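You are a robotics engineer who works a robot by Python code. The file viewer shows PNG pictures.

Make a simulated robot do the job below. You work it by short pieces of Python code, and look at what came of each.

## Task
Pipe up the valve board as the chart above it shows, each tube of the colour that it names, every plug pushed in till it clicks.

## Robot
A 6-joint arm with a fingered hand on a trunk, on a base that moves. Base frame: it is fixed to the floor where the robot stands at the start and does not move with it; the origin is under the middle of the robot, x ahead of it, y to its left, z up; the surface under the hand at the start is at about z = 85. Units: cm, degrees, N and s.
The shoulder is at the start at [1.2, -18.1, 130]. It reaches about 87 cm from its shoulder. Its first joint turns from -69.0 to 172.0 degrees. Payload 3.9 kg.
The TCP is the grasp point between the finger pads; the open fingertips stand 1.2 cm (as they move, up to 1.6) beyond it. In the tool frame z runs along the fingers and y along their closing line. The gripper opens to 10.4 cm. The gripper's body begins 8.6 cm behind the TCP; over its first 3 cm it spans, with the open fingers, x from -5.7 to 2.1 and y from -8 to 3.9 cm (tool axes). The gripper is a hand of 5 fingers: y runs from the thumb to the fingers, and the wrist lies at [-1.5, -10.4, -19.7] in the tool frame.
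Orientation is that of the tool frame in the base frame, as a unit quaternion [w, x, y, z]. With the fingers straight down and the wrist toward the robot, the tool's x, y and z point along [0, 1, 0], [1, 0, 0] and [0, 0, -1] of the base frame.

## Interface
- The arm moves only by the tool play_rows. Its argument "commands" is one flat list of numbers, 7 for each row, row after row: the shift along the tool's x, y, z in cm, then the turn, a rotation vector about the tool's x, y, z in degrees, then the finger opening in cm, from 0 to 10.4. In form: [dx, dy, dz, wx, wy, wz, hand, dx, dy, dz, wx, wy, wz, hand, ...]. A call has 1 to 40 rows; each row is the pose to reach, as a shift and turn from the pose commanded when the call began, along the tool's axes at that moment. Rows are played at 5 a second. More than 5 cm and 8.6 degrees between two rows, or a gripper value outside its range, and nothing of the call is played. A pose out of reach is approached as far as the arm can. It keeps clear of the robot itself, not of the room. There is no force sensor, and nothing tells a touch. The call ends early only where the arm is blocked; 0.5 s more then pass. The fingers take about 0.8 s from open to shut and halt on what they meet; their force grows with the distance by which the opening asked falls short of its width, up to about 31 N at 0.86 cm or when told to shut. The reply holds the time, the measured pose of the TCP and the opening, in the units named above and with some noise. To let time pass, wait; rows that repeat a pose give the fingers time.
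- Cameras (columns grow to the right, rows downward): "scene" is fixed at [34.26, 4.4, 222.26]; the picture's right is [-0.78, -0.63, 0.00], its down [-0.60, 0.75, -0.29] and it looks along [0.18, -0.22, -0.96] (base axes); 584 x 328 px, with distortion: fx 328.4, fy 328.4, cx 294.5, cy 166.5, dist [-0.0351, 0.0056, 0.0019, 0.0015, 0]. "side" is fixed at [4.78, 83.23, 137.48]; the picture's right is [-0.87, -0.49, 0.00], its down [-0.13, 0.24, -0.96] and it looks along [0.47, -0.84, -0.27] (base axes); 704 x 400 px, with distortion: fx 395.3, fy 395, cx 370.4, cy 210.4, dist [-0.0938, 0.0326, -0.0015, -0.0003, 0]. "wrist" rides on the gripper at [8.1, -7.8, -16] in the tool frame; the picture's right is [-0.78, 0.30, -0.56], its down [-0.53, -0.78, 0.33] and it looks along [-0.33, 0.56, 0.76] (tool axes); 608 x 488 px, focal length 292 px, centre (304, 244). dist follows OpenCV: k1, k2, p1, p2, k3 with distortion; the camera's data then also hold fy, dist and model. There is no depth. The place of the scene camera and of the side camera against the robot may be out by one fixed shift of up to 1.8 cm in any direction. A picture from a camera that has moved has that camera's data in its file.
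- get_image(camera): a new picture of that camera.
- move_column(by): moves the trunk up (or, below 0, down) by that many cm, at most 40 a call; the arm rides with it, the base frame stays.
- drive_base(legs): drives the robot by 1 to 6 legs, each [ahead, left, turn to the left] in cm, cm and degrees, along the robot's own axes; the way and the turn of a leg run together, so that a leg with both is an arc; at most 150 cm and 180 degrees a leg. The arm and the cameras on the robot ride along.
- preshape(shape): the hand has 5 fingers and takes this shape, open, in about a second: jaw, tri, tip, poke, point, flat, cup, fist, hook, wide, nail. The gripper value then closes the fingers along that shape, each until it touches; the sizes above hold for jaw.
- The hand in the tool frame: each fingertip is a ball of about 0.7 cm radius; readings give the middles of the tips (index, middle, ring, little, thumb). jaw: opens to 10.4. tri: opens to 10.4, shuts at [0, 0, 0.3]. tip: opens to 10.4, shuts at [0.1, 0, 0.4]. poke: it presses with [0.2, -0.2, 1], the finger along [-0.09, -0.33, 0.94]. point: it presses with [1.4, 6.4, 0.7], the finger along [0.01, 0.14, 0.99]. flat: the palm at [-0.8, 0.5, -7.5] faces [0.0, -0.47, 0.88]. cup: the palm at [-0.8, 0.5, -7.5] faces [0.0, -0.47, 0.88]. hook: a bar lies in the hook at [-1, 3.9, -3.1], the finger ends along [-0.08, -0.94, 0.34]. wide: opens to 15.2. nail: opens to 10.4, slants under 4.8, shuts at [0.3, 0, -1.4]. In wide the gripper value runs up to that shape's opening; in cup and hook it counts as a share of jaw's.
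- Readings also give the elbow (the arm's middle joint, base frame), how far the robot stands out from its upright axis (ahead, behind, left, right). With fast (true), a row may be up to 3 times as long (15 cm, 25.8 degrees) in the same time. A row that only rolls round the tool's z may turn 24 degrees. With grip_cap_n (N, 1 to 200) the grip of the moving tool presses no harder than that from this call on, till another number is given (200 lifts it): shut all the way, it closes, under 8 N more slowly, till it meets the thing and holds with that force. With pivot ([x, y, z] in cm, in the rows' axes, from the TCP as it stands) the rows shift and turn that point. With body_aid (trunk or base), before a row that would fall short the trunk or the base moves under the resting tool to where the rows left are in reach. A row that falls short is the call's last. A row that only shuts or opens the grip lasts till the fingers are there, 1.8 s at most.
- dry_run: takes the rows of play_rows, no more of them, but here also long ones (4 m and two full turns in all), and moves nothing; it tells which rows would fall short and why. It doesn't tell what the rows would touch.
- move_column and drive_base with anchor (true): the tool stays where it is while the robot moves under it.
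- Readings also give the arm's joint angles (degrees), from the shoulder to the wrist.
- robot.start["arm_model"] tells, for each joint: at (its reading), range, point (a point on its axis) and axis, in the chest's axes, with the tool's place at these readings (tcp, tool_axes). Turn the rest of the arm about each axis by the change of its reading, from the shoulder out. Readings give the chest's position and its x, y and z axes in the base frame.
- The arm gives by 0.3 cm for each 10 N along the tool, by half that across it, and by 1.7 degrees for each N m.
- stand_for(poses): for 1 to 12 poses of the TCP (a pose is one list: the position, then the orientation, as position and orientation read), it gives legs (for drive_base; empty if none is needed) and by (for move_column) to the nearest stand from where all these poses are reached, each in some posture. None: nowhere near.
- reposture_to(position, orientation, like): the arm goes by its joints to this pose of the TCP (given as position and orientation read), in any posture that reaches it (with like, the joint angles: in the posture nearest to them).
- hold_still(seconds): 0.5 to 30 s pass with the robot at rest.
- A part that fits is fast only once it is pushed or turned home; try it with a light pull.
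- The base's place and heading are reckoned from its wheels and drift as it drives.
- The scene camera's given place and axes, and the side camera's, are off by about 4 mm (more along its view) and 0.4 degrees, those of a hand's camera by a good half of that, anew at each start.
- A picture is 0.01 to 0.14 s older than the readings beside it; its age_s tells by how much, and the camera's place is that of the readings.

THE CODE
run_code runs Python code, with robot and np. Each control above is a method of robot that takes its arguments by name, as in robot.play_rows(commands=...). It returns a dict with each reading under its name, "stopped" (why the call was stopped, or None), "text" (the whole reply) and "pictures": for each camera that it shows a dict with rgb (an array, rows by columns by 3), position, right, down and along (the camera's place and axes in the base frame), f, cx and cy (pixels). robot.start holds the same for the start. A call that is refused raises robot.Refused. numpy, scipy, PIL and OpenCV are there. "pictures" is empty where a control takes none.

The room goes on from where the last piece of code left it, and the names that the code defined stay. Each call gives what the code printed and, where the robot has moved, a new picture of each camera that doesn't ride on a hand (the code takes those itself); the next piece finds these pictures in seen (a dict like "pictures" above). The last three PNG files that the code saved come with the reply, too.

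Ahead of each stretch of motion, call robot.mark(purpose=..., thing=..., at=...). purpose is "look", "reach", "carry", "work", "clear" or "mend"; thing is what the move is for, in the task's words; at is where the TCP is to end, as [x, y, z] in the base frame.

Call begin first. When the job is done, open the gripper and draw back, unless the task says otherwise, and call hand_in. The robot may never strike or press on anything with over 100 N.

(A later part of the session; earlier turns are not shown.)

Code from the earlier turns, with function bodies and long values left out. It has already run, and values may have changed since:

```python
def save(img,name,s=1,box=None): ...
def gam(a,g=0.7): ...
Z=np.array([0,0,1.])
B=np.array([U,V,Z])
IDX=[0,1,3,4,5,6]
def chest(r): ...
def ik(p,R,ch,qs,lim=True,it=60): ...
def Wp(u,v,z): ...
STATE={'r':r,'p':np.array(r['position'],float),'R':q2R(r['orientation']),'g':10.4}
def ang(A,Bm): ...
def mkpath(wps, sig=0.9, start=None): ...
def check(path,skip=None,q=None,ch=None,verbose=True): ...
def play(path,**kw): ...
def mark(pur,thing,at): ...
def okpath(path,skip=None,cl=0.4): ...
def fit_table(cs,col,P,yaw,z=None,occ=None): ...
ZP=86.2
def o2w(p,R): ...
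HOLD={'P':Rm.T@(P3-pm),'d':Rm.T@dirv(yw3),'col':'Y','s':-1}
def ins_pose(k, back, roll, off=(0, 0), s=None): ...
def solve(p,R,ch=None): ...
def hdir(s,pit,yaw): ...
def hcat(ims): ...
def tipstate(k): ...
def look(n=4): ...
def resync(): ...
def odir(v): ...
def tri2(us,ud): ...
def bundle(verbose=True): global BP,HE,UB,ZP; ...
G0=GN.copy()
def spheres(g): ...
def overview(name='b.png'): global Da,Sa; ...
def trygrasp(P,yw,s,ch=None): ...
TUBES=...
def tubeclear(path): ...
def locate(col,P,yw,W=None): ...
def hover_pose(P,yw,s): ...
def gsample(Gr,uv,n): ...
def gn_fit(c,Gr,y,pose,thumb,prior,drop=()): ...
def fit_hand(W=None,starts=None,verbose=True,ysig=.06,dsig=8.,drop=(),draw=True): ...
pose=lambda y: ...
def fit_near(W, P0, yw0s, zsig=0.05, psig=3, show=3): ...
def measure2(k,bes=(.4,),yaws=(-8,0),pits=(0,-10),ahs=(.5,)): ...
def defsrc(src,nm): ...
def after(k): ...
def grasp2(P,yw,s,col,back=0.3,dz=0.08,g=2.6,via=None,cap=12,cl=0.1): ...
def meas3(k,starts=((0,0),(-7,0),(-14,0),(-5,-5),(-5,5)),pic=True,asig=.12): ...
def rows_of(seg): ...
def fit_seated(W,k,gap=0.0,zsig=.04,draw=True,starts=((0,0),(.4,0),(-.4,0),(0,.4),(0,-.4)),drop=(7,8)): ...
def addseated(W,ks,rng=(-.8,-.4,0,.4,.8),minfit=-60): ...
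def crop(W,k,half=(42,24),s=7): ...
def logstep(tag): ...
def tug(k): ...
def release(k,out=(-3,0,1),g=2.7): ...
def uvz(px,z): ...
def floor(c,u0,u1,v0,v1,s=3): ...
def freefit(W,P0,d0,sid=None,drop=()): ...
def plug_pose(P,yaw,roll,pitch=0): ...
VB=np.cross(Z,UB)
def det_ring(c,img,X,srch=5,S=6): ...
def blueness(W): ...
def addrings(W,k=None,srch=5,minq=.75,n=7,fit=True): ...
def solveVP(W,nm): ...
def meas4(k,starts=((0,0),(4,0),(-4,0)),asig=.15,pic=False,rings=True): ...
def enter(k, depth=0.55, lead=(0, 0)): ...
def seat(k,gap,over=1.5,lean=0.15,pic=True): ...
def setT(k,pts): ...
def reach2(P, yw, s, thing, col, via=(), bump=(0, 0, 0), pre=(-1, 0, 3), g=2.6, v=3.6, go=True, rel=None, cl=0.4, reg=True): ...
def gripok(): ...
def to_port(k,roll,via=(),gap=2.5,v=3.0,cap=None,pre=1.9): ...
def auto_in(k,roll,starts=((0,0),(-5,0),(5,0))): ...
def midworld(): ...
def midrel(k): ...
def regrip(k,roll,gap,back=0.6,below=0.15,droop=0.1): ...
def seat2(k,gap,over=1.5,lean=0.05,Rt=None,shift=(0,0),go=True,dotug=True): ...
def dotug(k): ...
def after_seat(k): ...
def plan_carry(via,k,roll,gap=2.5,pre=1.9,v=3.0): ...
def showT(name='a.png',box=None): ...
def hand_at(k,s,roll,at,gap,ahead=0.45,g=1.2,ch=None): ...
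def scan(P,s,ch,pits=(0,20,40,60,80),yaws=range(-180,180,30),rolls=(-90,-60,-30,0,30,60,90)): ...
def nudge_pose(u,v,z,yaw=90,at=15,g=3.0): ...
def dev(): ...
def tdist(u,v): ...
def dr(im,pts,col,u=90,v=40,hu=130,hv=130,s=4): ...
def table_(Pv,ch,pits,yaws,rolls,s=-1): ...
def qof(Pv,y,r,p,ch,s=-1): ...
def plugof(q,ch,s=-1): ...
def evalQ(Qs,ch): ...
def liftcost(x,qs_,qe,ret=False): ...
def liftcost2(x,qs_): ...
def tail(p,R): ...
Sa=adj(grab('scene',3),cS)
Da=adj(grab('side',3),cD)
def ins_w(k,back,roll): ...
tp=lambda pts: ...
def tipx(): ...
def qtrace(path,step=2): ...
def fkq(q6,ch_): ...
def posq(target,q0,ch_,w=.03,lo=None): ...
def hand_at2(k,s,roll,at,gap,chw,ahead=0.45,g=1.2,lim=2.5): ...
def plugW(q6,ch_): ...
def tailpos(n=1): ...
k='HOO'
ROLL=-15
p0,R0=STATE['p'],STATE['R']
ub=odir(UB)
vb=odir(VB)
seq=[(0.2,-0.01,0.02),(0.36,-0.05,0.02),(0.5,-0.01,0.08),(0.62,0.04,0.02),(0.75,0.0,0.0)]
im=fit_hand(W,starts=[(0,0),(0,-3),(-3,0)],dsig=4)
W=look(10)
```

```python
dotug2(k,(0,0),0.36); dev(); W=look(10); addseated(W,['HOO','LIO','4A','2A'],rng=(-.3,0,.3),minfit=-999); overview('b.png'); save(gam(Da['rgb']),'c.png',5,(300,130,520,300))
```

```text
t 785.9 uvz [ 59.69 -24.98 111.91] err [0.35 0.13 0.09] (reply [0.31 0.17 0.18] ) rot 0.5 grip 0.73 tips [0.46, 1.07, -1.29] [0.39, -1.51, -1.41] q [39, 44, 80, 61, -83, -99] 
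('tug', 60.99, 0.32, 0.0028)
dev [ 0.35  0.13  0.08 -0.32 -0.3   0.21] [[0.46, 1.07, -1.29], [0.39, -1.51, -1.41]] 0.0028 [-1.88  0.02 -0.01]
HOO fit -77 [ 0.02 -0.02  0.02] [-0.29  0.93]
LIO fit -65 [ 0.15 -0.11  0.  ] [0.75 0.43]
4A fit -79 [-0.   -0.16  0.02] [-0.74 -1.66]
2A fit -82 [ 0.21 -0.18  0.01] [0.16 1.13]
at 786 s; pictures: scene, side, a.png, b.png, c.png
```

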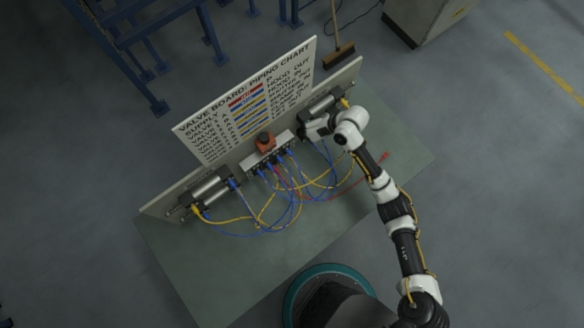

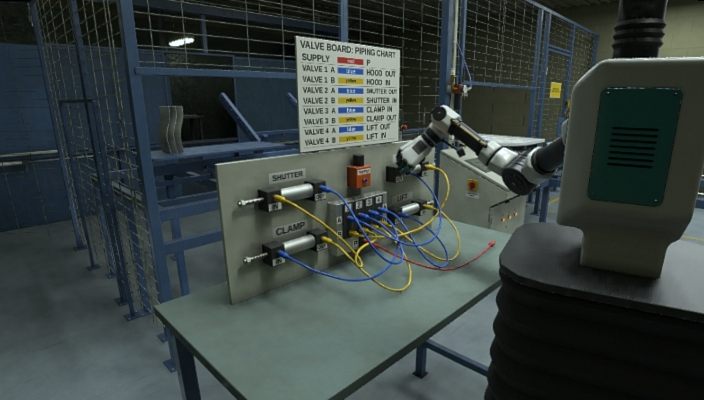

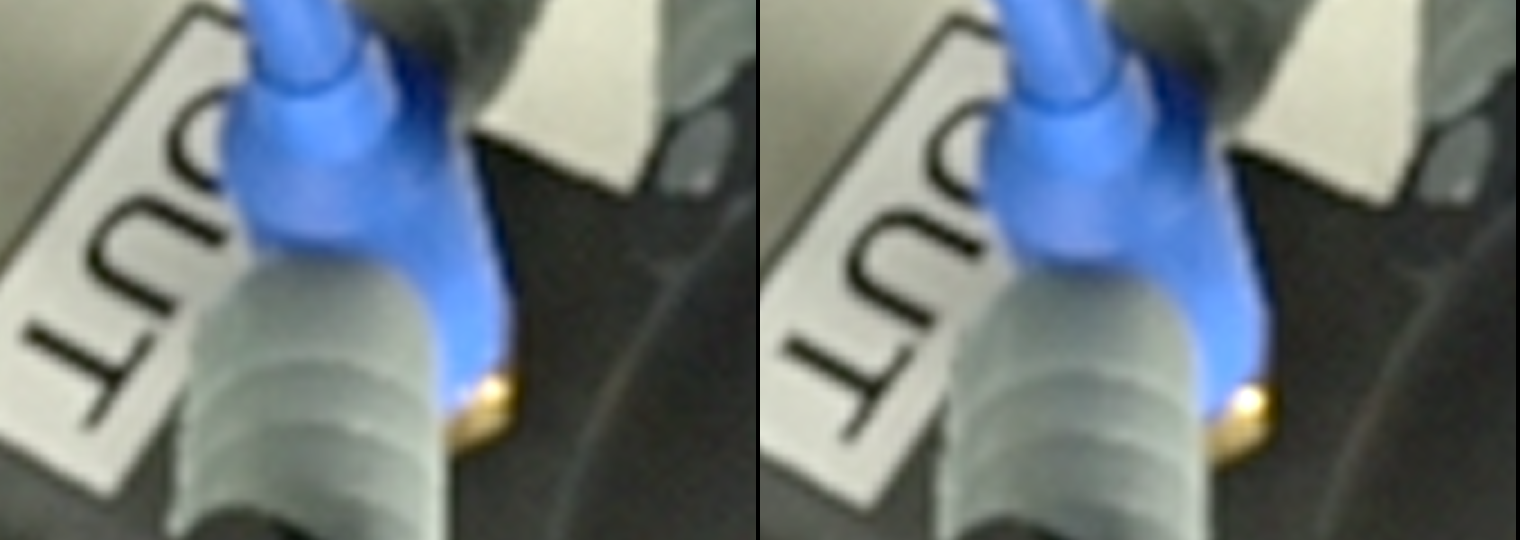

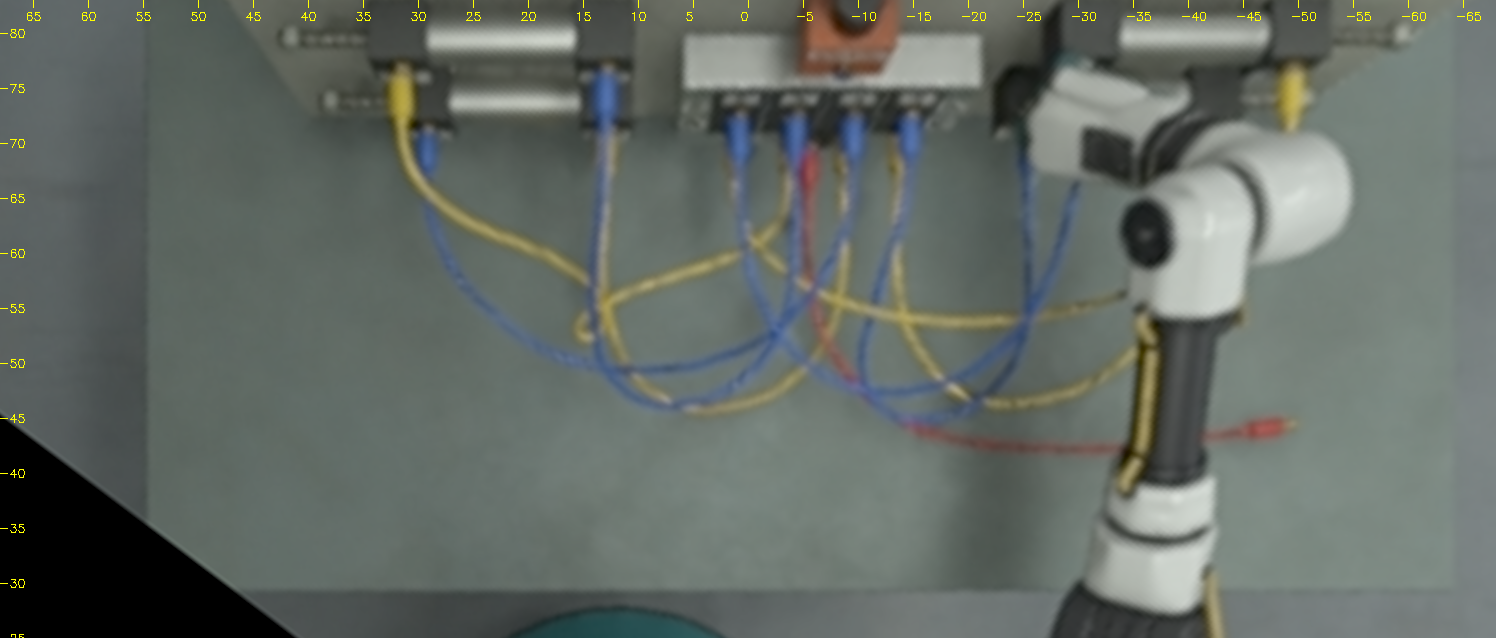

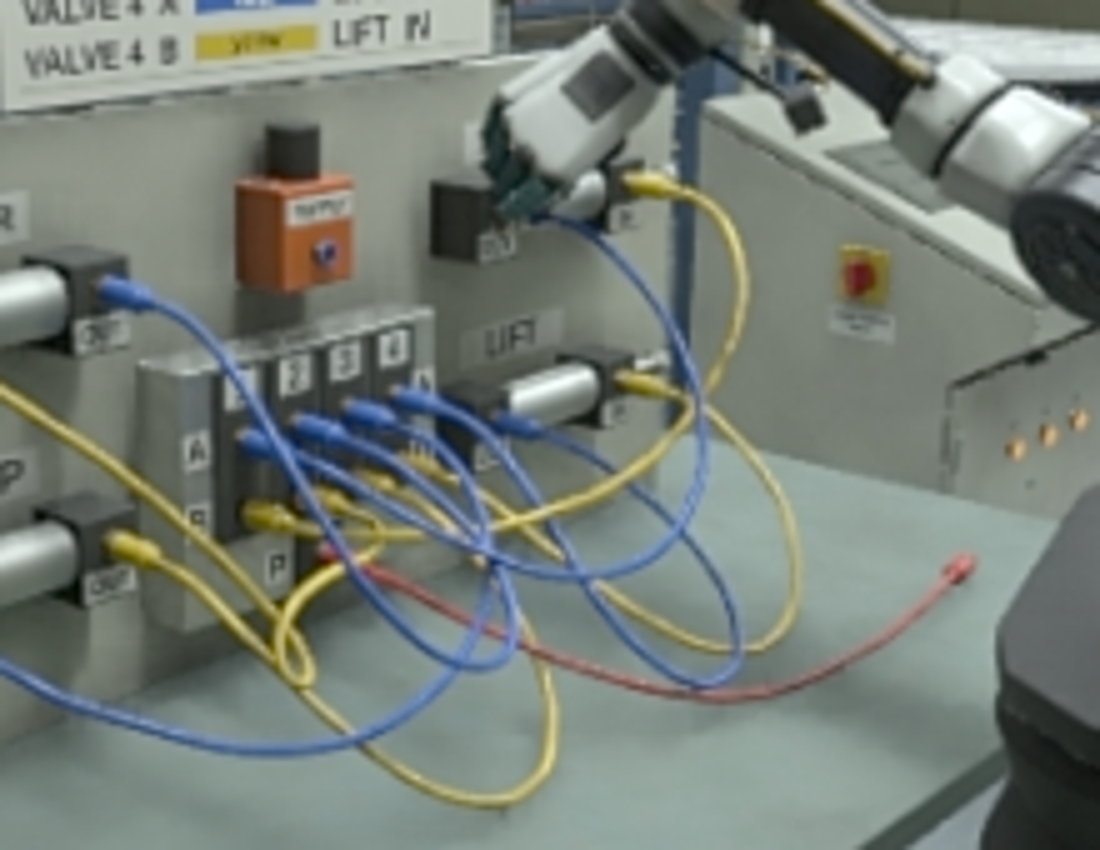

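```python
sp=np.array([(300,455),(360,485),(420,520),(480,555),(540,574),(600,572),(655,550),(692,505),(703,440),(692,370),(660,300),(615,245),(570,220)])/5+[300,130]
T=tri2([(65,0.5),(60,-0.2),(55,-1.8),(51,-4.5),(48,-9),(47.4,-14),(49,-20),(53,-24),(58,-27),(63,-29),(66,-29.8)],sp)
TUBES['B2']=np.vstack([Wp(64,2.3,101.5),T[1:],Wp(64,-22.1,112.6)]); TR=TUBES.pop('R')
PR,ywr,off,e=fit_table([Sa],'R',Wp(44.2,-47,ZP),-82,ZP); print(B@PR,ywr,e); trygrasp(PR,ywr,-1)
ch=chest(STATE['r']); chW=o2w(*ch)
for ro in (-30,-20,-10,0,10):
    for at in (47,32): hand_at2('SUP',-1,ro,at,0,chW,ahead=.6,lim=3)
r1,w=release(k,out=(-3.5,0,2.5),g=2.6)
hv,Rg=hover_pose(PR,ywr,-1); hv=hv-1.0*Z
a=w[-1][:3]; qa=ik(a[0],a[1],ch,STATE['r']['joint angles'])[0]
HOLD.update(P=G0+.15*hdir(-1,0,0),d=hdir(-1,0,0))
w2=w+freearc(a,(hv+1.5*Z,Rg,2.6),cl0=5,mg0=15,qa=qa,nk=4,nw=12,way=[(50,-29,118),(43,-40,106)])+[(hv,Rg,2.6,2.0)]
path=r1+mkpath(w2,sig=0.85,start=r1[-1]); e,mm,wv,qe=check(path,k); tubeclear(path[5:]); qs(path); print(np.array([B@o2wP(p) for p,R,g in path[::2]]).round(0).tolist())
```

```text
res [0.2 0.2 0.3 0.4 0.2 0.2 0.1 0.2 0.1 0.2 0.1]
[[61.3, 1.8, 100.8], [57.1, 1.1, 99.7], [53.0, -0.5, 97.8], [49.6, -3.2, 95.9], [46.8, -7.4, 95.9], [46.1, -11.8, 97.1], [47.1, -16.5, 100.6], [49.9, -18.6, 105.8], [53.5, -20.2, 109.1], [57.2, -21.2, 111.2], [59.4, -21.7, 111.9]]
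[ 44.09 -46.94  85.87] -82.79500643300112 0.12756811372627275
  grasp [ 44.09 -46.94  85.87] -82.79500643300112 -1 22 24 (1.5, 'tip', 'table') [-19, 47, 68, -25, -27, 38]
SUP -1 roll -30 at 47 gap 0 m 23 [41, 12, 90, 17, -92, -100] {'sup': (0.9, 'ldip')}
SUP -1 roll -30 at 32 gap 0 m 14 [50, 10, 77, 13, -101, -94] {'sup': (-0.5, 'ldip')}
SUP -1 roll -20 at 47 gap 0 m 26 [39, 17, 92, 30, -88, -94] {'sup': (0.9, 'ldip')}
SUP -1 roll -20 at 32 gap 0 m 16 [49, 15, 80, 27, -99, -88] {'sup': (-0.5, 'ldip')}
SUP -1 roll -10 at 47 gap 0 m 32 [37, 23, 93, 43, -83, -88] {'sup': (0.9, 'ldip')}
SUP -1 roll -10 at 32 gap 0 m 19 [47, 20, 82, 41, -95, -84] {'sup': (-0.5, 'ldip')}
SUP -1 roll 0 at 47 gap 0 m 39 [34, 28, 93, 54, -75, -85] {'sup': (0.8, 'lpip')}
SUP -1 roll 0 at 32 gap 0 m 25 [45, 25, 82, 54, -89, -80] {'sup': (-0.6, 'lpip')}
SUP -1 roll 10 at 47 gap 0 m 43 [32, 32, 92, 66, -67, -83] {'sup': (0.8, 'lpip')}
SUP -1 roll 10 at 32 gap 0 m 32 [42, 30, 80, 66, -83, -79] {'sup': (-0.6, 'lpip')}
freearc clear 4.8 margin 16
rows 27 ikerr 0.01 margin 12 maxdq 12 clear (1.3, 'rdip', 'ho', 0) q [-25, 54, 77, -19, -32, 40]
tubes {'Y1': (23.5, 'ipip', 0), 'Y2': (21.0, 'ipip', 0), 'Y4': (7.2, 'imcp', 21), 'B3': (15.0, 'itip', 0), 'Y3': (4.7, 'rpip', 11), 'B4': (17.2, 'ipip', 0), 'B1': (20.1, 'ipip', 0), 'B2': (2.7, 'itip', 0)}
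[[39, 44, 79, 62, -83, -100], [39, 44, 79, 62, -83, -100], [39, 45, 82, 62, -84, -98], [35, 51, 92, 67, -85, -89], [29, 59, 102, 66, -88, -73], [22, 64, 110, 59, -92, -58], [12, 68, 116, 48, -95, -46], [1, 72, 119, 37, -95, -31], [-8, 72, 118, 26, -95, -16], [-17, 72, 114, 17, -91, 0], [-25, 67, 105, 3, -77, 16], [-29, 61, 92, -9, -54, 31], [-27, 56, 79, -17, -35, 40], [-25, 54, 77, -19, -32, 40]]
[[67.0, -22.0, 112.0], [67.0, -22.0, 112.0], [66.0, -22.0, 114.0], [63.0, -22.0, 116.0], [59.0, -24.0, 118.0], [55.0, -27.0, 118.0], [51.0, -30.0, 116.0], [48.0, -33.0, 115.0], [45.0, -36.0, 112.0], [44.0, -39.0, 108.0], [43.0, -43.0, 102.0], [44.0, -46.0, 95.0], [44.0, -48.0, 90.0], [44.0, -48.0, 89.0]]
at 786 s; pictures: none, as the robot has not moved
```

```python
if okpath(path,k,-0.1):
    mark('reach','free plug of the red tube',hv); play(path,grip_cap_n=10); W=look(6)
    P1,yw1,im1=locate('R',PR,ywr,W); HOLD['col']='R'; P2,yw2,im2=fit_near(W,P1,(yw1-4,yw1,yw1+4))
    save(hcat([gam(W['rgb']).astype(np.uint8),im1,im2]),'a.png'); overview('b.png'); save(gam(Da['rgb']),'c.png',6,(290,150,470,300))
```

```text
rows 27 ikerr 0.01 margin 12 maxdq 12 clear (1.3, 'rdip', 'ho', 0) q [-25, 54, 77, -19, -32, 40]
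t 792.7 uvz [ 35.6  -49.28  88.73] err [ 0.34 -0.08  0.17] (reply [ 0.35 -0.1   0.15] ) rot 0.6 grip 2.58 tips [0.13, 2.04, -1.39] [0.14, -2.1, -1.52] q [-25, 54, 77, -19, -33, 39] 
plug [ 44.09 -46.94  85.87] yaw -82.8 off 0.00 rms 0.00
 -85.6 [ 44.47 -47.16  85.88] [ -0.97 -79.65]
 -85.6 [ 44.47 -47.16  85.88] [ -0.99 -79.75]
 -85.5 [ 44.47 -47.16  85.88] [ -0.95 -79.79]
at 793 s; pictures: scene, side, a.png, b.png, c.png
```

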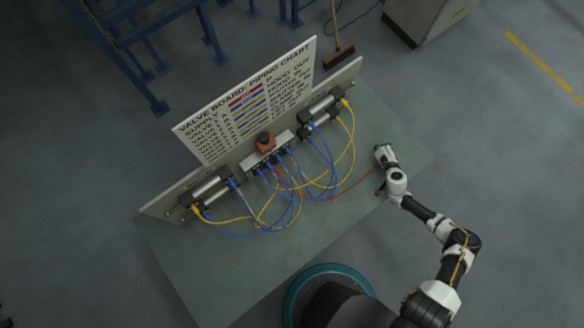

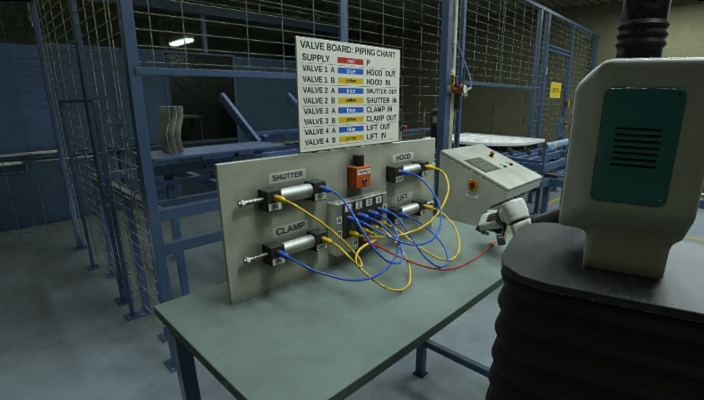

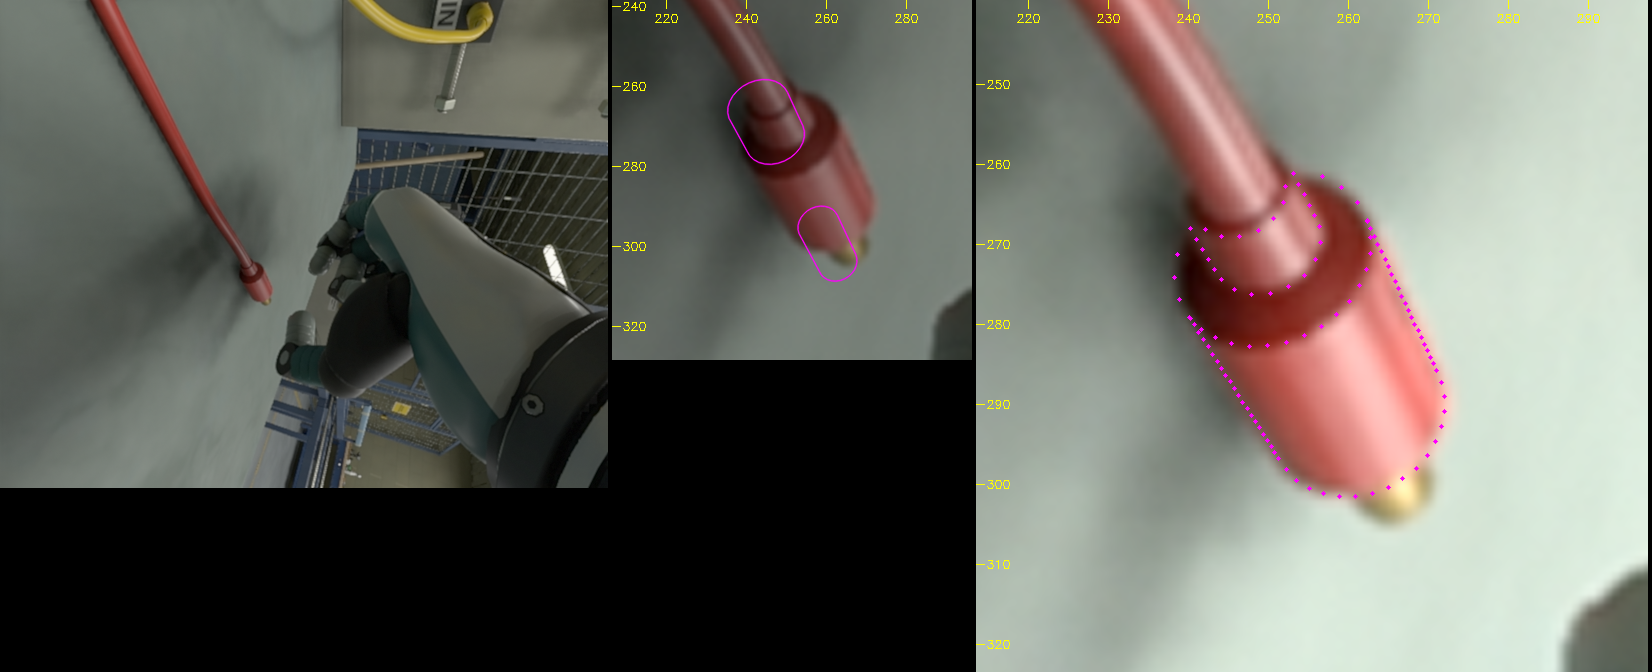

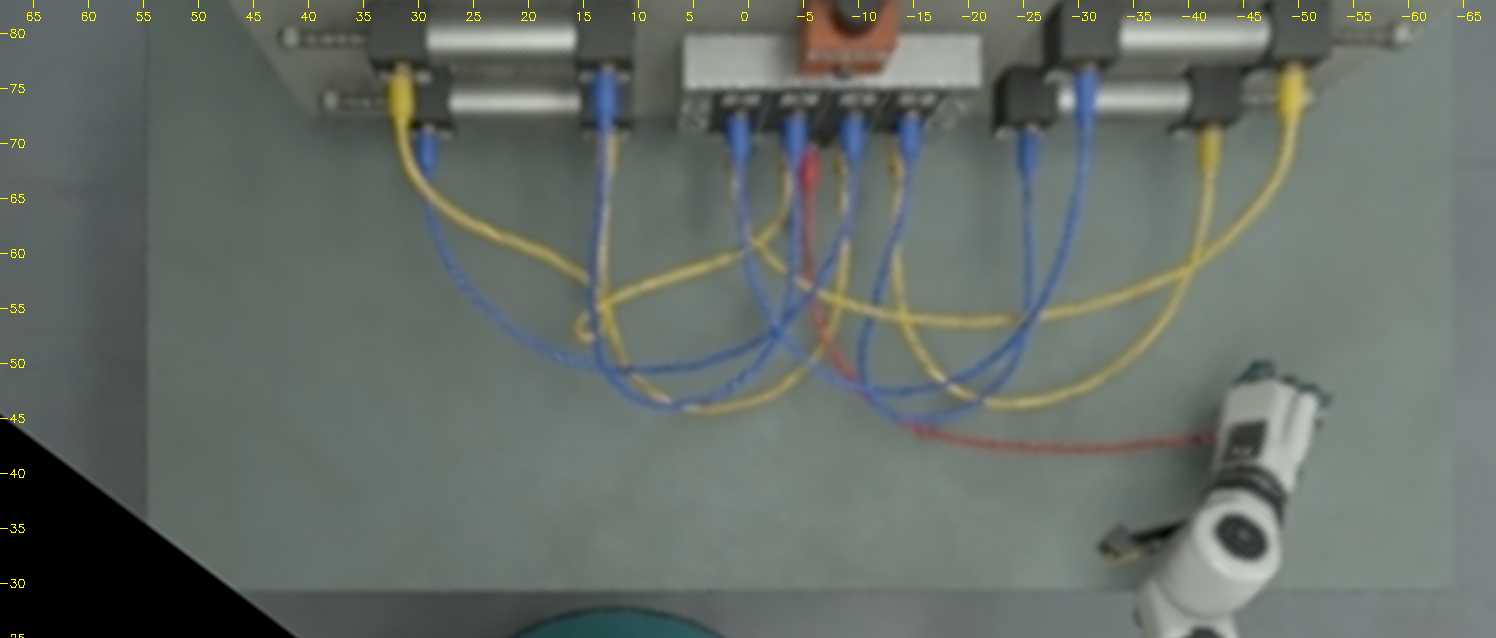

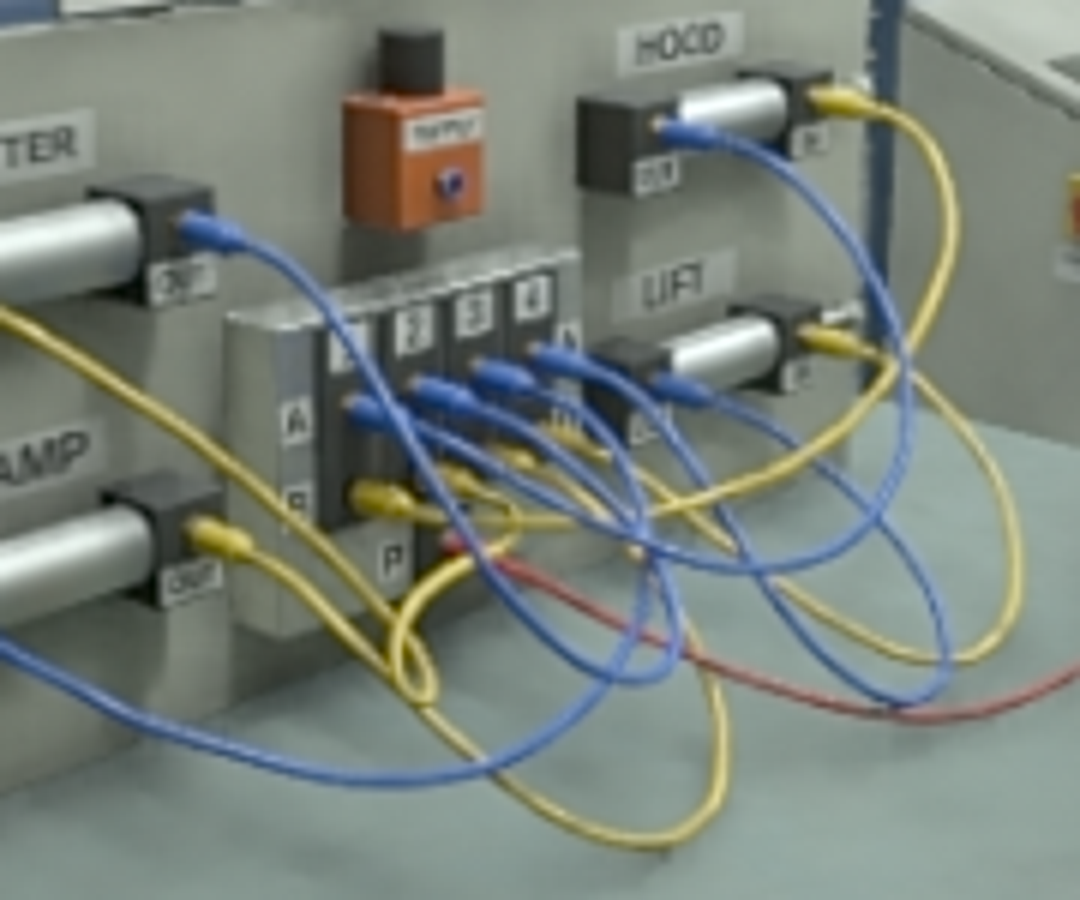

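```python
Pm=P2.copy(); Pm[2]=ZP
im=grasp2(Pm,yw2-0.5,-1,'R',back=0.5,dz=0.07,g=2.6)
print(gripok(),HOLD); save(hcat([gam(STATE['W']['rgb']).astype(np.uint8),im]),'a.png')
```

```text
rows 6 ikerr 0.00 margin 20 maxdq 3 clear (1.5, 'tip', 'table', 5) q [-19, 48, 68, -25, -25, 37]
t 795.6 uvz [ 35.51 -49.18  85.14] err [-0.13 -0.13  0.  ] (reply [-0.26  0.03  0.01] ) rot 0.1 grip 1.05 tips [0.45, 1.16, -1.3] [0.24, -1.33, -1.63] q [-20, 48, 69, -25, -26, 37] 
expected ahead 0.46 below 0.02 side 0.17 half-width 1.25
  fit -82.0 [ 0.01 -0.06 -0.99] pitch 2.1 yaw 1.4 |  fit -82.0 [ 0.   -0.07 -0.99] pitch 2.1 yaw 1.3 | below tips 0.06 ahead 0.58
True {'P': array([ 0.01, -0.06, -0.99]), 'd': array([-0.65,  0.03,  0.76]), 'col': 'R', 's': -1, 'fit': np.float64(-82.02325791080192), 'ah': np.float64(0.45556710099102193)}
at 796 s; pictures: scene, side, a.png
```

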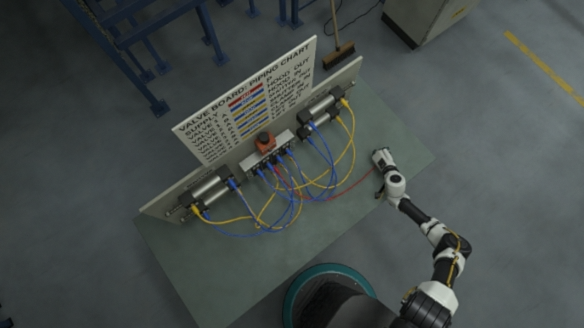

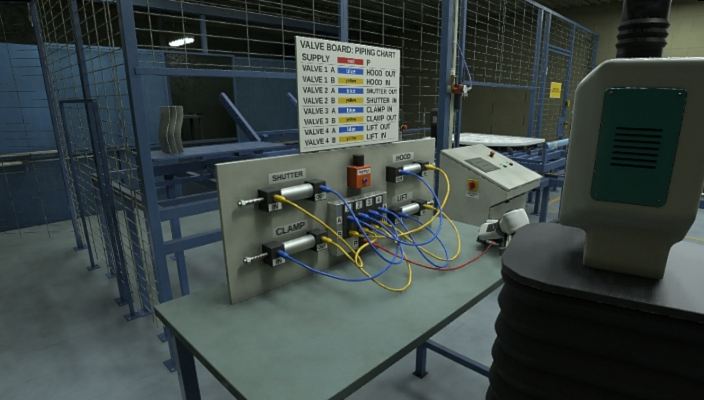

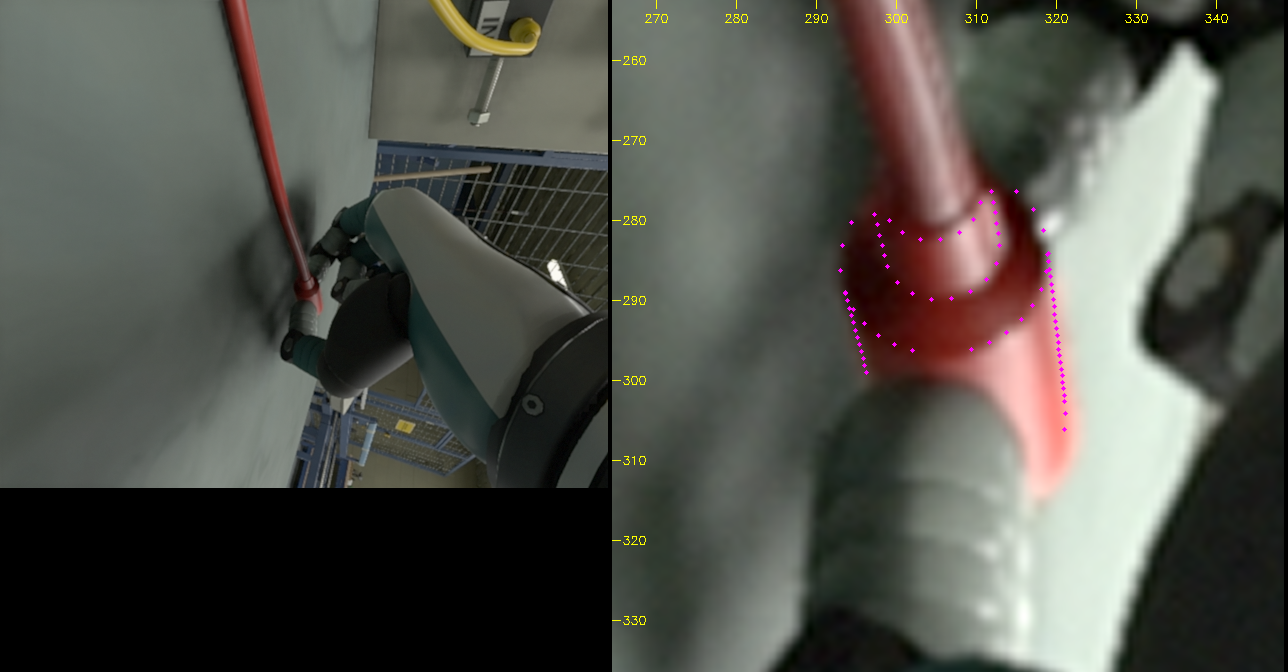

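```python
k='SUP'; ROLL=-8; resync(); HOLD.update(d=hdir(-1,0,0)); ch=chest(STATE['r']); chW=o2w(*ch)
a=PP(43.3,-46,89,-82,0,5)[:2]+(0,)
pv,Rv=ins_pose(k,3.2,ROLL); pw,_=ins_pose(k,6.5,ROLL); pw=pw+0.9*Z
w=[a+(2.2,)]+freearc(a,(pw,Rv,0),v=3.0,cl0=4.0,mg0=15,g=1.5,nk=5,nw=15,way=[(38,-40,91.5),(33,-30,97),(33,-18,105),(39,-9,112),(50,-5,114.5)])+[(pv,Rv,0,1.1)]
path=mkpath(w,sig=0.85); e,mm,wv,qe=check(path,k); tubeclear(path[2:]); Q=qtrace(path)
for q6 in Q[::2]:
    P_,d_=plugW(q6,chW); print(P_.round(0),int(np.degrees(np.arctan2(d_[1],d_[0]))),int(np.degrees(np.arcsin(d_[2]))),int(np.linalg.norm(P_-[63.5,-4.6,92.3])),end=' | ')
```

```text
freearc clear 2.8 margin 14
rows 31 ikerr 0.01 margin 14 maxdq 8 clear (1.6, 'tip', 'table', 0) q [31, 26, 101, 46, -82, -83]
tubes {'Y1': (14.1, 'itip', 28), 'Y2': (14.6, 'ttip', 28), 'Y4': (6.7, 'imcp', 1), 'B3': (10.8, 'mpip', 14), 'Y3': (7.1, 'rpip', 13), 'B4': (10.1, 'ttip', 28), 'B1': (9.7, 'itip', 27), 'B2': (3.1, 'rpip', 12)}
[[-19, 48, 68, -26, -25, 38], [-24, 50, 75, -27, -32, 40], [-31, 51, 89, -26, -47, 32], [-36, 50, 103, -24, -60, 22], [-37, 47, 116, -20, -71, 11], [-30, 42, 126, -13, -84, -1], [-17, 36, 130, -2, -96, -10], [-7, 35, 130, 12, -100, -16], [1, 36, 130, 27, -101, -21], [8, 37, 130, 39, -100, -29], [15, 36, 129, 46, -100, -40], [21, 33, 125, 48, -97, -55], [25, 30, 116, 48, -89, -70], [28, 28, 108, 47, -83, -79], [31, 26, 103, 46, -82, -83], [31, 26, 101, 46, -82, -83]]
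[ 44. -47.  86.] -80 0 47 | [ 43. -46.  88.] -81 3 46 | [ 41. -43.  90.] -78 10 44 | [ 38. -38.  93.] -75 13 42 | [ 35. -33.  95.] -73 12 40 | [ 34. -28.  98.] -74 5 37 | [ 37. -23. 100.] -73 -4 33 | [ 40. -19. 101.] -66 -14 29 | [ 43. -14. 104.] -53 -21 25 | [ 45. -11. 107.] -37 -24 24 | [ 47.  -8. 110.] -22 -21 24 | [ 51.  -6. 113.] -9 -13 24 | [ 57.  -5. 113.] -2 -4 22 | [ 61.  -5. 113.] 0 0 20 | [ 62.  -5. 112.] 0 0 20 | [ 63.  -5. 112.] 0 0 19 |
at 796 s; pictures: none, as the robot has not moved
```

```python
src='''
def optdir(qa,qb,way,nk=5,wp=.45,wd=.1,cl0=4.,mg0=14,n=40,K0=None):
    # way: (u,v,z,yaw,pitch) for the held plug; joint spline from qa to qb
    chw=o2w(*chest(STATE['r'])); way=np.array(way,float); L=np.r_[0,np.cumsum(np.linalg.norm(np.diff(way[:,:3],axis=0),axis=1))]; tt=np.linspace(0,1,n); Wd=np.array([np.interp(tt*L[-1],L,way[:,i]) for i in range(5)]).T
    y,p_=np.radians(Wd[:,3]),np.radians(Wd[:,4]); dn=np.c_[np.cos(p_)*np.cos(y),np.cos(p_)*np.sin(y),np.sin(p_)]
    TB=np.vstack([dens(T)[::2] for T in TUBES.values()])@B.T; bx=np.array([b for k_,b in BOX.items() if k_!='table'],float)
    def f(x,ret=False):
        Qs=CubicSpline(np.linspace(0,1,nk+2),np.vstack([qa,x.reshape(-1,6),qb]),bc_type='natural')(tt); Pp,d,C,rad,R=evalQ(Qs,chw); dl=np.degrees(np.arccos(np.clip((d*dn).sum(1),-1,1))); mg=margin(Qs)
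        cb=(np.linalg.norm(np.maximum(0,np.maximum(bx[None,None,:,:,0]-C[:,:,None],C[:,:,None]-bx[None,None,:,:,1])),axis=3).min(2)-rad).min(1)
        ct=(np.sqrt(((C[:,:,None]-TB[None,None])**2).sum(3)).min(2)-rad-.35).min(1); zb=(C[:,:,2]-rad)[:,[1,2,5,6,7,8,9,10,11,12,13,14,15,16,17,18]].min(1)-85.06
        if ret: return Qs,Pp,d,dl,mg,cb,ct,zb
        ramp=np.minimum(tt*15,1)
        return np.r_[np.maximum(dl-8,0)*wd,np.maximum(mg0-mg,0),np.maximum(cl0*ramp-cb,0)*2,np.maximum(cl0*ramp-ct,0)*2,np.maximum(.6+2*ramp-zb,0)*2,((Pp-Wd[:,:3])*wp).ravel(),(np.diff(Qs,axis=0)*.1).ravel(),(np.diff(Qs,2,axis=0)*.3).ravel(),np.maximum(Qs[:,4]+24,0)*.5,np.maximum(-1-Qs[:,1],0)]
    x0=np.array([qa+(qb-qa)*t for t in np.linspace(0,1,nk+2)[1:-1]]).ravel() if K0 is None else np.ravel(K0)
    s=least_squares(f,x0,max_nfev=120); o=f(s.x,True); print('cost %.1f maxdl %.0f mg %.0f box %.1f tube %.1f'%(s.cost,o[3].max(),o[4].min(),o[5].min(),o[6].min()))
    for i in list(range(0,n-1,3))+[n-1]: print(np.round(o[0][i]).astype(int).tolist(),o[1][i].round(0),int(np.degrees(np.arctan2(o[2][i,1],o[2][i,0]))),int(np.degrees(np.arcsin(o[2][i,2]))),int(o[3][i]))
    return np.vstack([qa,s.x.reshape(-1,6),qb])
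'''
defsrc(src,'optdir_src'); SPH=spheres(1.5)
qa=np.array(STATE['r']['joint angles'],float)[IDX]; pv,Rv=ins_pose(k,4.0,ROLL,off=(0,0.3)); qb=solve(pv,Rv)[0][IDX]; Pe=plugW(qb,chW)[0]
KR=optdir(qa,qb,[(44.5,-47.2,85.9,-80,0),(41,-42,93,-78,20),(37.5,-32,103,-65,42),(38.5,-19,112,-30,48),(47,-9,116,-6,26),(55,-5.3,114.5,0,8),tuple(Pe)+(0,0)])
```

```text
cost 32.9 maxdl 15 mg 13 box 4.7 tube 5.6
[-20, 48, 69, -25, -26, 37] [ 44. -47.  86.] -80 0 0
[-25, 47, 81, -31, -42, 25] [ 43. -44.  89.] -74 15 5
[-28, 45, 92, -37, -56, 12] [ 41. -41.  94.] -69 27 8
[-28, 41, 101, -42, -66, -1] [ 39. -38.  98.] -64 35 7
[-27, 36, 109, -47, -71, -15] [ 38. -34. 101.] -58 39 7
[-27, 30, 117, -51, -70, -29] [ 38. -29. 104.] -47 40 8
[-27, 23, 125, -53, -67, -45] [ 38. -25. 108.] -37 41 7
[-19, 17, 130, -47, -68, -62] [ 39. -23. 111.] -32 38 8
[-6, 12, 130, -35, -76, -79] [ 44. -20. 112.] -29 31 12
[7, 8, 130, -23, -87, -91] [ 47. -16. 114.] -23 22 13
[16, 5, 130, -13, -97, -97] [ 49. -11. 115.] -16 14 14
[22, 7, 126, 1, -101, -97] [ 52.  -7. 115.] -7 10 6
[27, 15, 117, 22, -95, -91] [ 58.  -4. 114.] 0 6 0
[30, 27, 104, 46, -83, -82] [ 62.  -5. 113.] 0 0 0
at 796 s; pictures: none, as the robot has not moved
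```

```python
path=qrows(KR,31,a=4.5,b=2.8); ok=okpath(path,k); tc_=tubeclear(path[2:]); mx=max(ang(x[1],y[1]) for x,y in zip(path,path[1:])); print(ok,mx)
if ok and mx<8.5:
    mark('carry','red tube plug to SUPPLY',ins_pose(k,0,ROLL)[0]); play(path,grip_cap_n=26)
    W=look(8); im=fit_hand(W,starts=[(0,0),(-8,0),(-16,0),(-24,0),(-8,6),(-8,-6),(8,0)]); tipstate(k); dev()
    save(hcat([gam(W['rgb']).astype(np.uint8),im]),'a.png'); overview('b.png'); save(gam(Da['rgb']),'c.png',6,(290,140,470,300))
```

```text
step 3.3 cm 6.6 deg
rows 31 ikerr 0.01 margin 13 maxdq 13 clear (2.0, 'tip', 'table', 0) q [30, 28, 103, 48, -82, -82]
tubes {'Y1': (14.0, 'itip', 25), 'Y2': (14.6, 'itip', 28), 'Y4': (5.7, 'imcp', 1), 'B3': (11.5, 'ttip', 28), 'Y3': (9.1, 'lmcp', 6), 'B4': (10.2, 'ttip', 28), 'B1': (9.9, 'itip', 27), 'B2': (5.9, 'ipip', 14)}
True 6.632078434830515
t 802.9 uvz [ 57.11  -7.98 111.45] err [ 0.12 -0.15 -0.08] (reply [ 0.12 -0.03 -0.08] ) rot 0.3 grip 0.8 tips [0.34, 0.98, -1.3] [0.46, -1.44, -1.42] q [30, 28, 104, 47, -82, -82] 
  fit -67.0 [ 0.03 -0.19 -0.93] pitch -6.4 yaw -1.6 |  fit -67.0 [ 0.03 -0.19 -0.93] pitch -6.5 yaw -1.8 | below tips 0.08 ahead 0.56
tip rel port (in,left,up) [-2.13 -0.85  0.23] gap face-mouth 3.81 dir yaw -0.7 pitch 6.5
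dev [ 0.12 -0.15 -0.08  0.26  0.03  0.03] [[0.34, 0.98, -1.3], [0.46, -1.44, -1.42]] 0.0014 [-5.74 -0.85 -0.09]
at 803 s; pictures: scene, side, a.png, b.png, c.png
```

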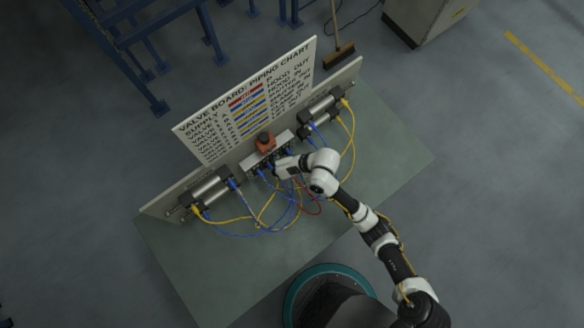

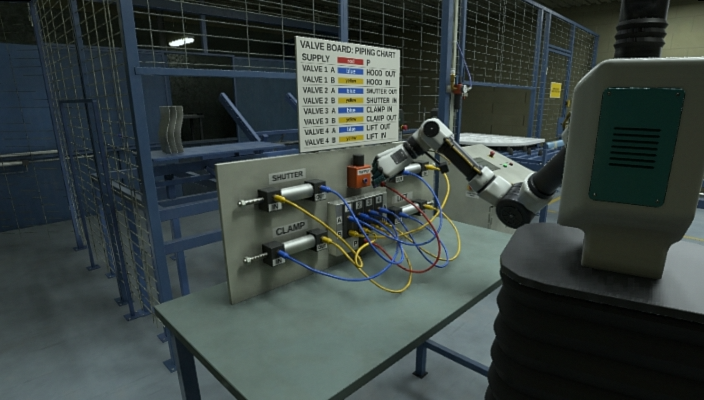

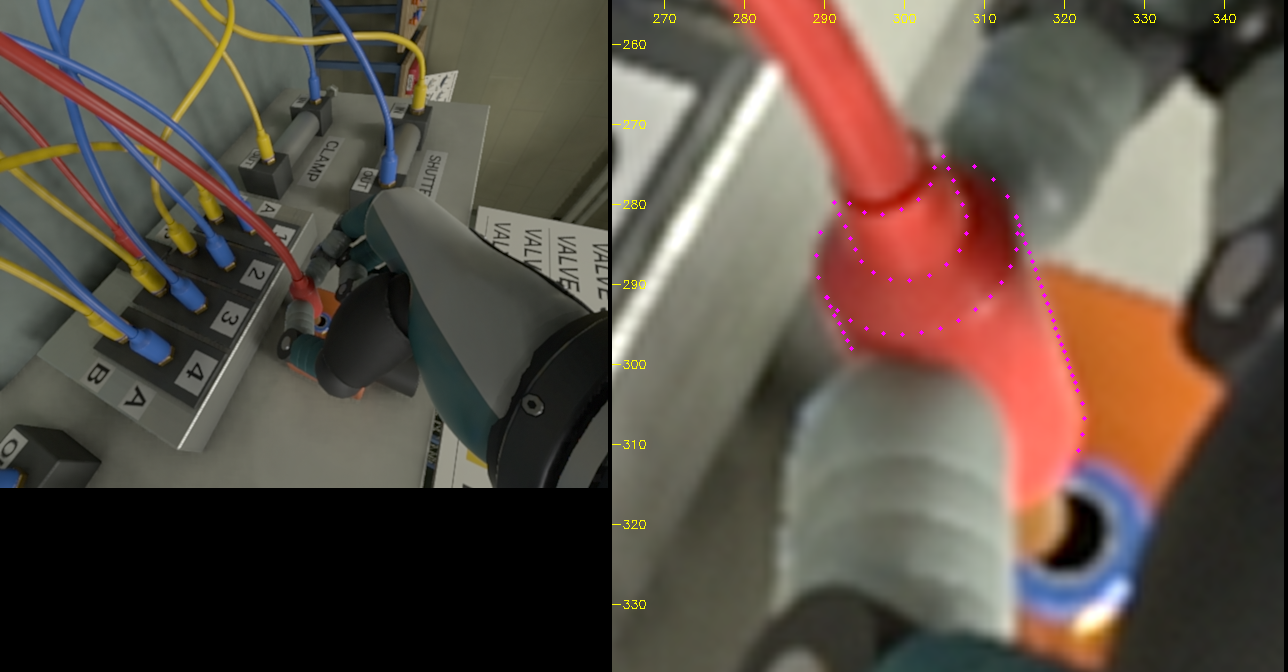

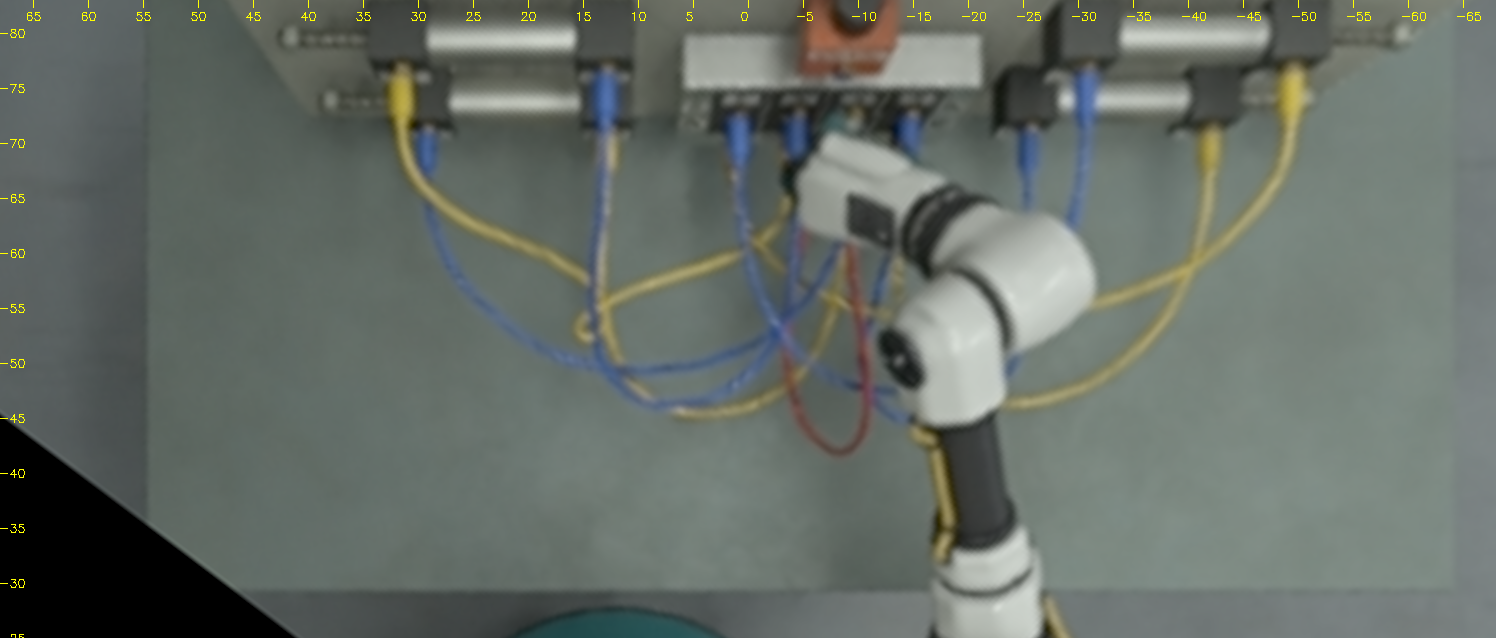

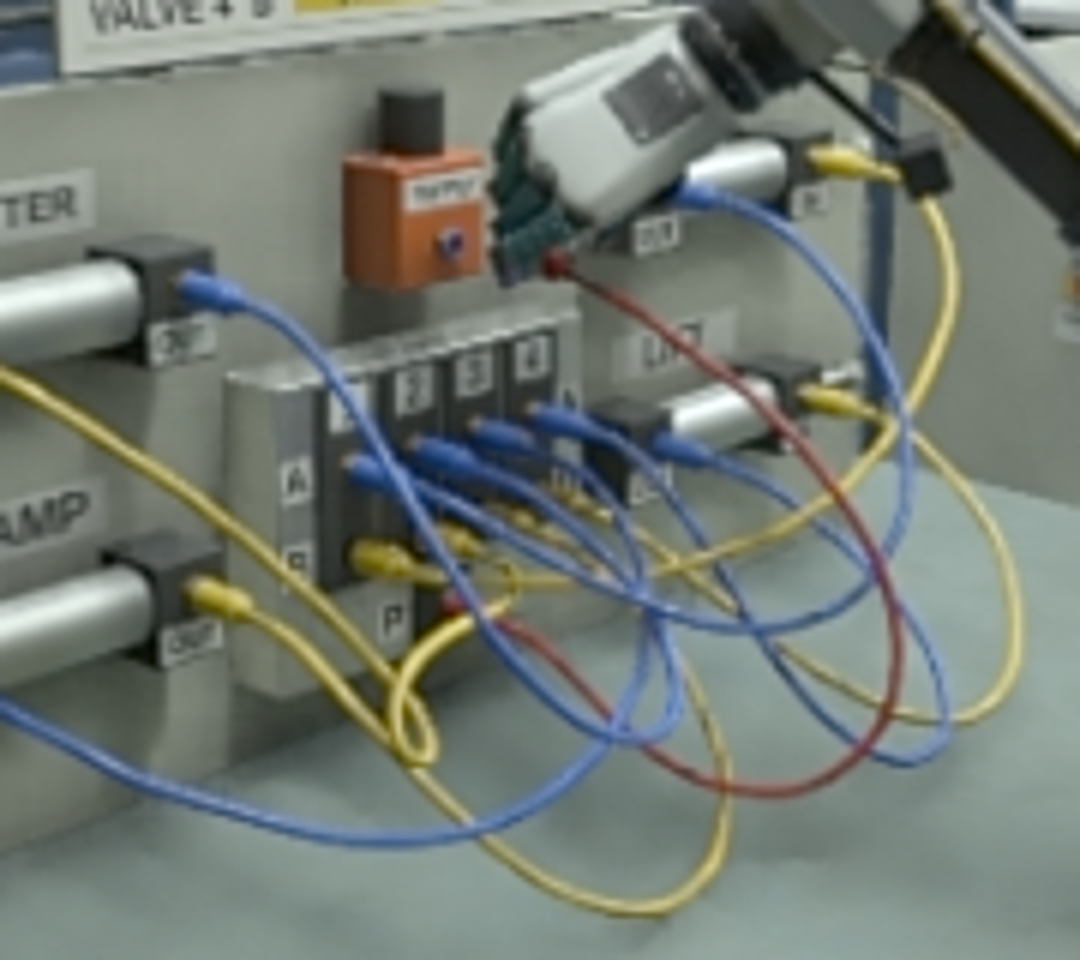

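```python
W=look(14); nm=addrings(W,k,srch=6,minq=.7,n=1); addseated(W,['4A','3A','2A','2B','3B'],rng=(-.3,0,.3),minfit=-68); solveVP(W,nm)
im=fit_hand(W,starts=[(0,0),(-3,0),(3,0),(0,3)],dsig=5); tipstate(k); save(pinview(k,half=18,s=22),'a.png'); save(hcat([im,sidezoom(k,(16,11),30,'side',32)]),'b.png')
```

```text
W126 SUP(0.3,1.3 q0.71 n158)
4A fit -75 [ 0.23 -0.07  0.03] [ 2.16 -1.04]
3A fit -73 [ 0.16 -0.13  0.03] [3.4  0.55]
2A fit -76 [ 0.32 -0.08  0.02] [0.1  0.23]
2B fit -77 [-0.01 -0.1   0.  ] [0.08 1.14]
3B fit -79 [-0.01 -0.08  0.01] [-0.    1.38]
  VP [-0.09 -0.16 -0.02  0.06 -0.14 -0.17] rms 2.5
  fit -66.9 [ 0.03 -0.19 -0.93] pitch -6.4 yaw -1.5 |  fit -66.8 [ 0.03 -0.19 -0.92] pitch -6.5 yaw -1.6 | below tips 0.09 ahead 0.56
tip rel port (in,left,up) [-2.23 -0.78  0.15] gap face-mouth 3.92 dir yaw -0.7 pitch 6.5
at 803 s; pictures: a.png, b.png
```

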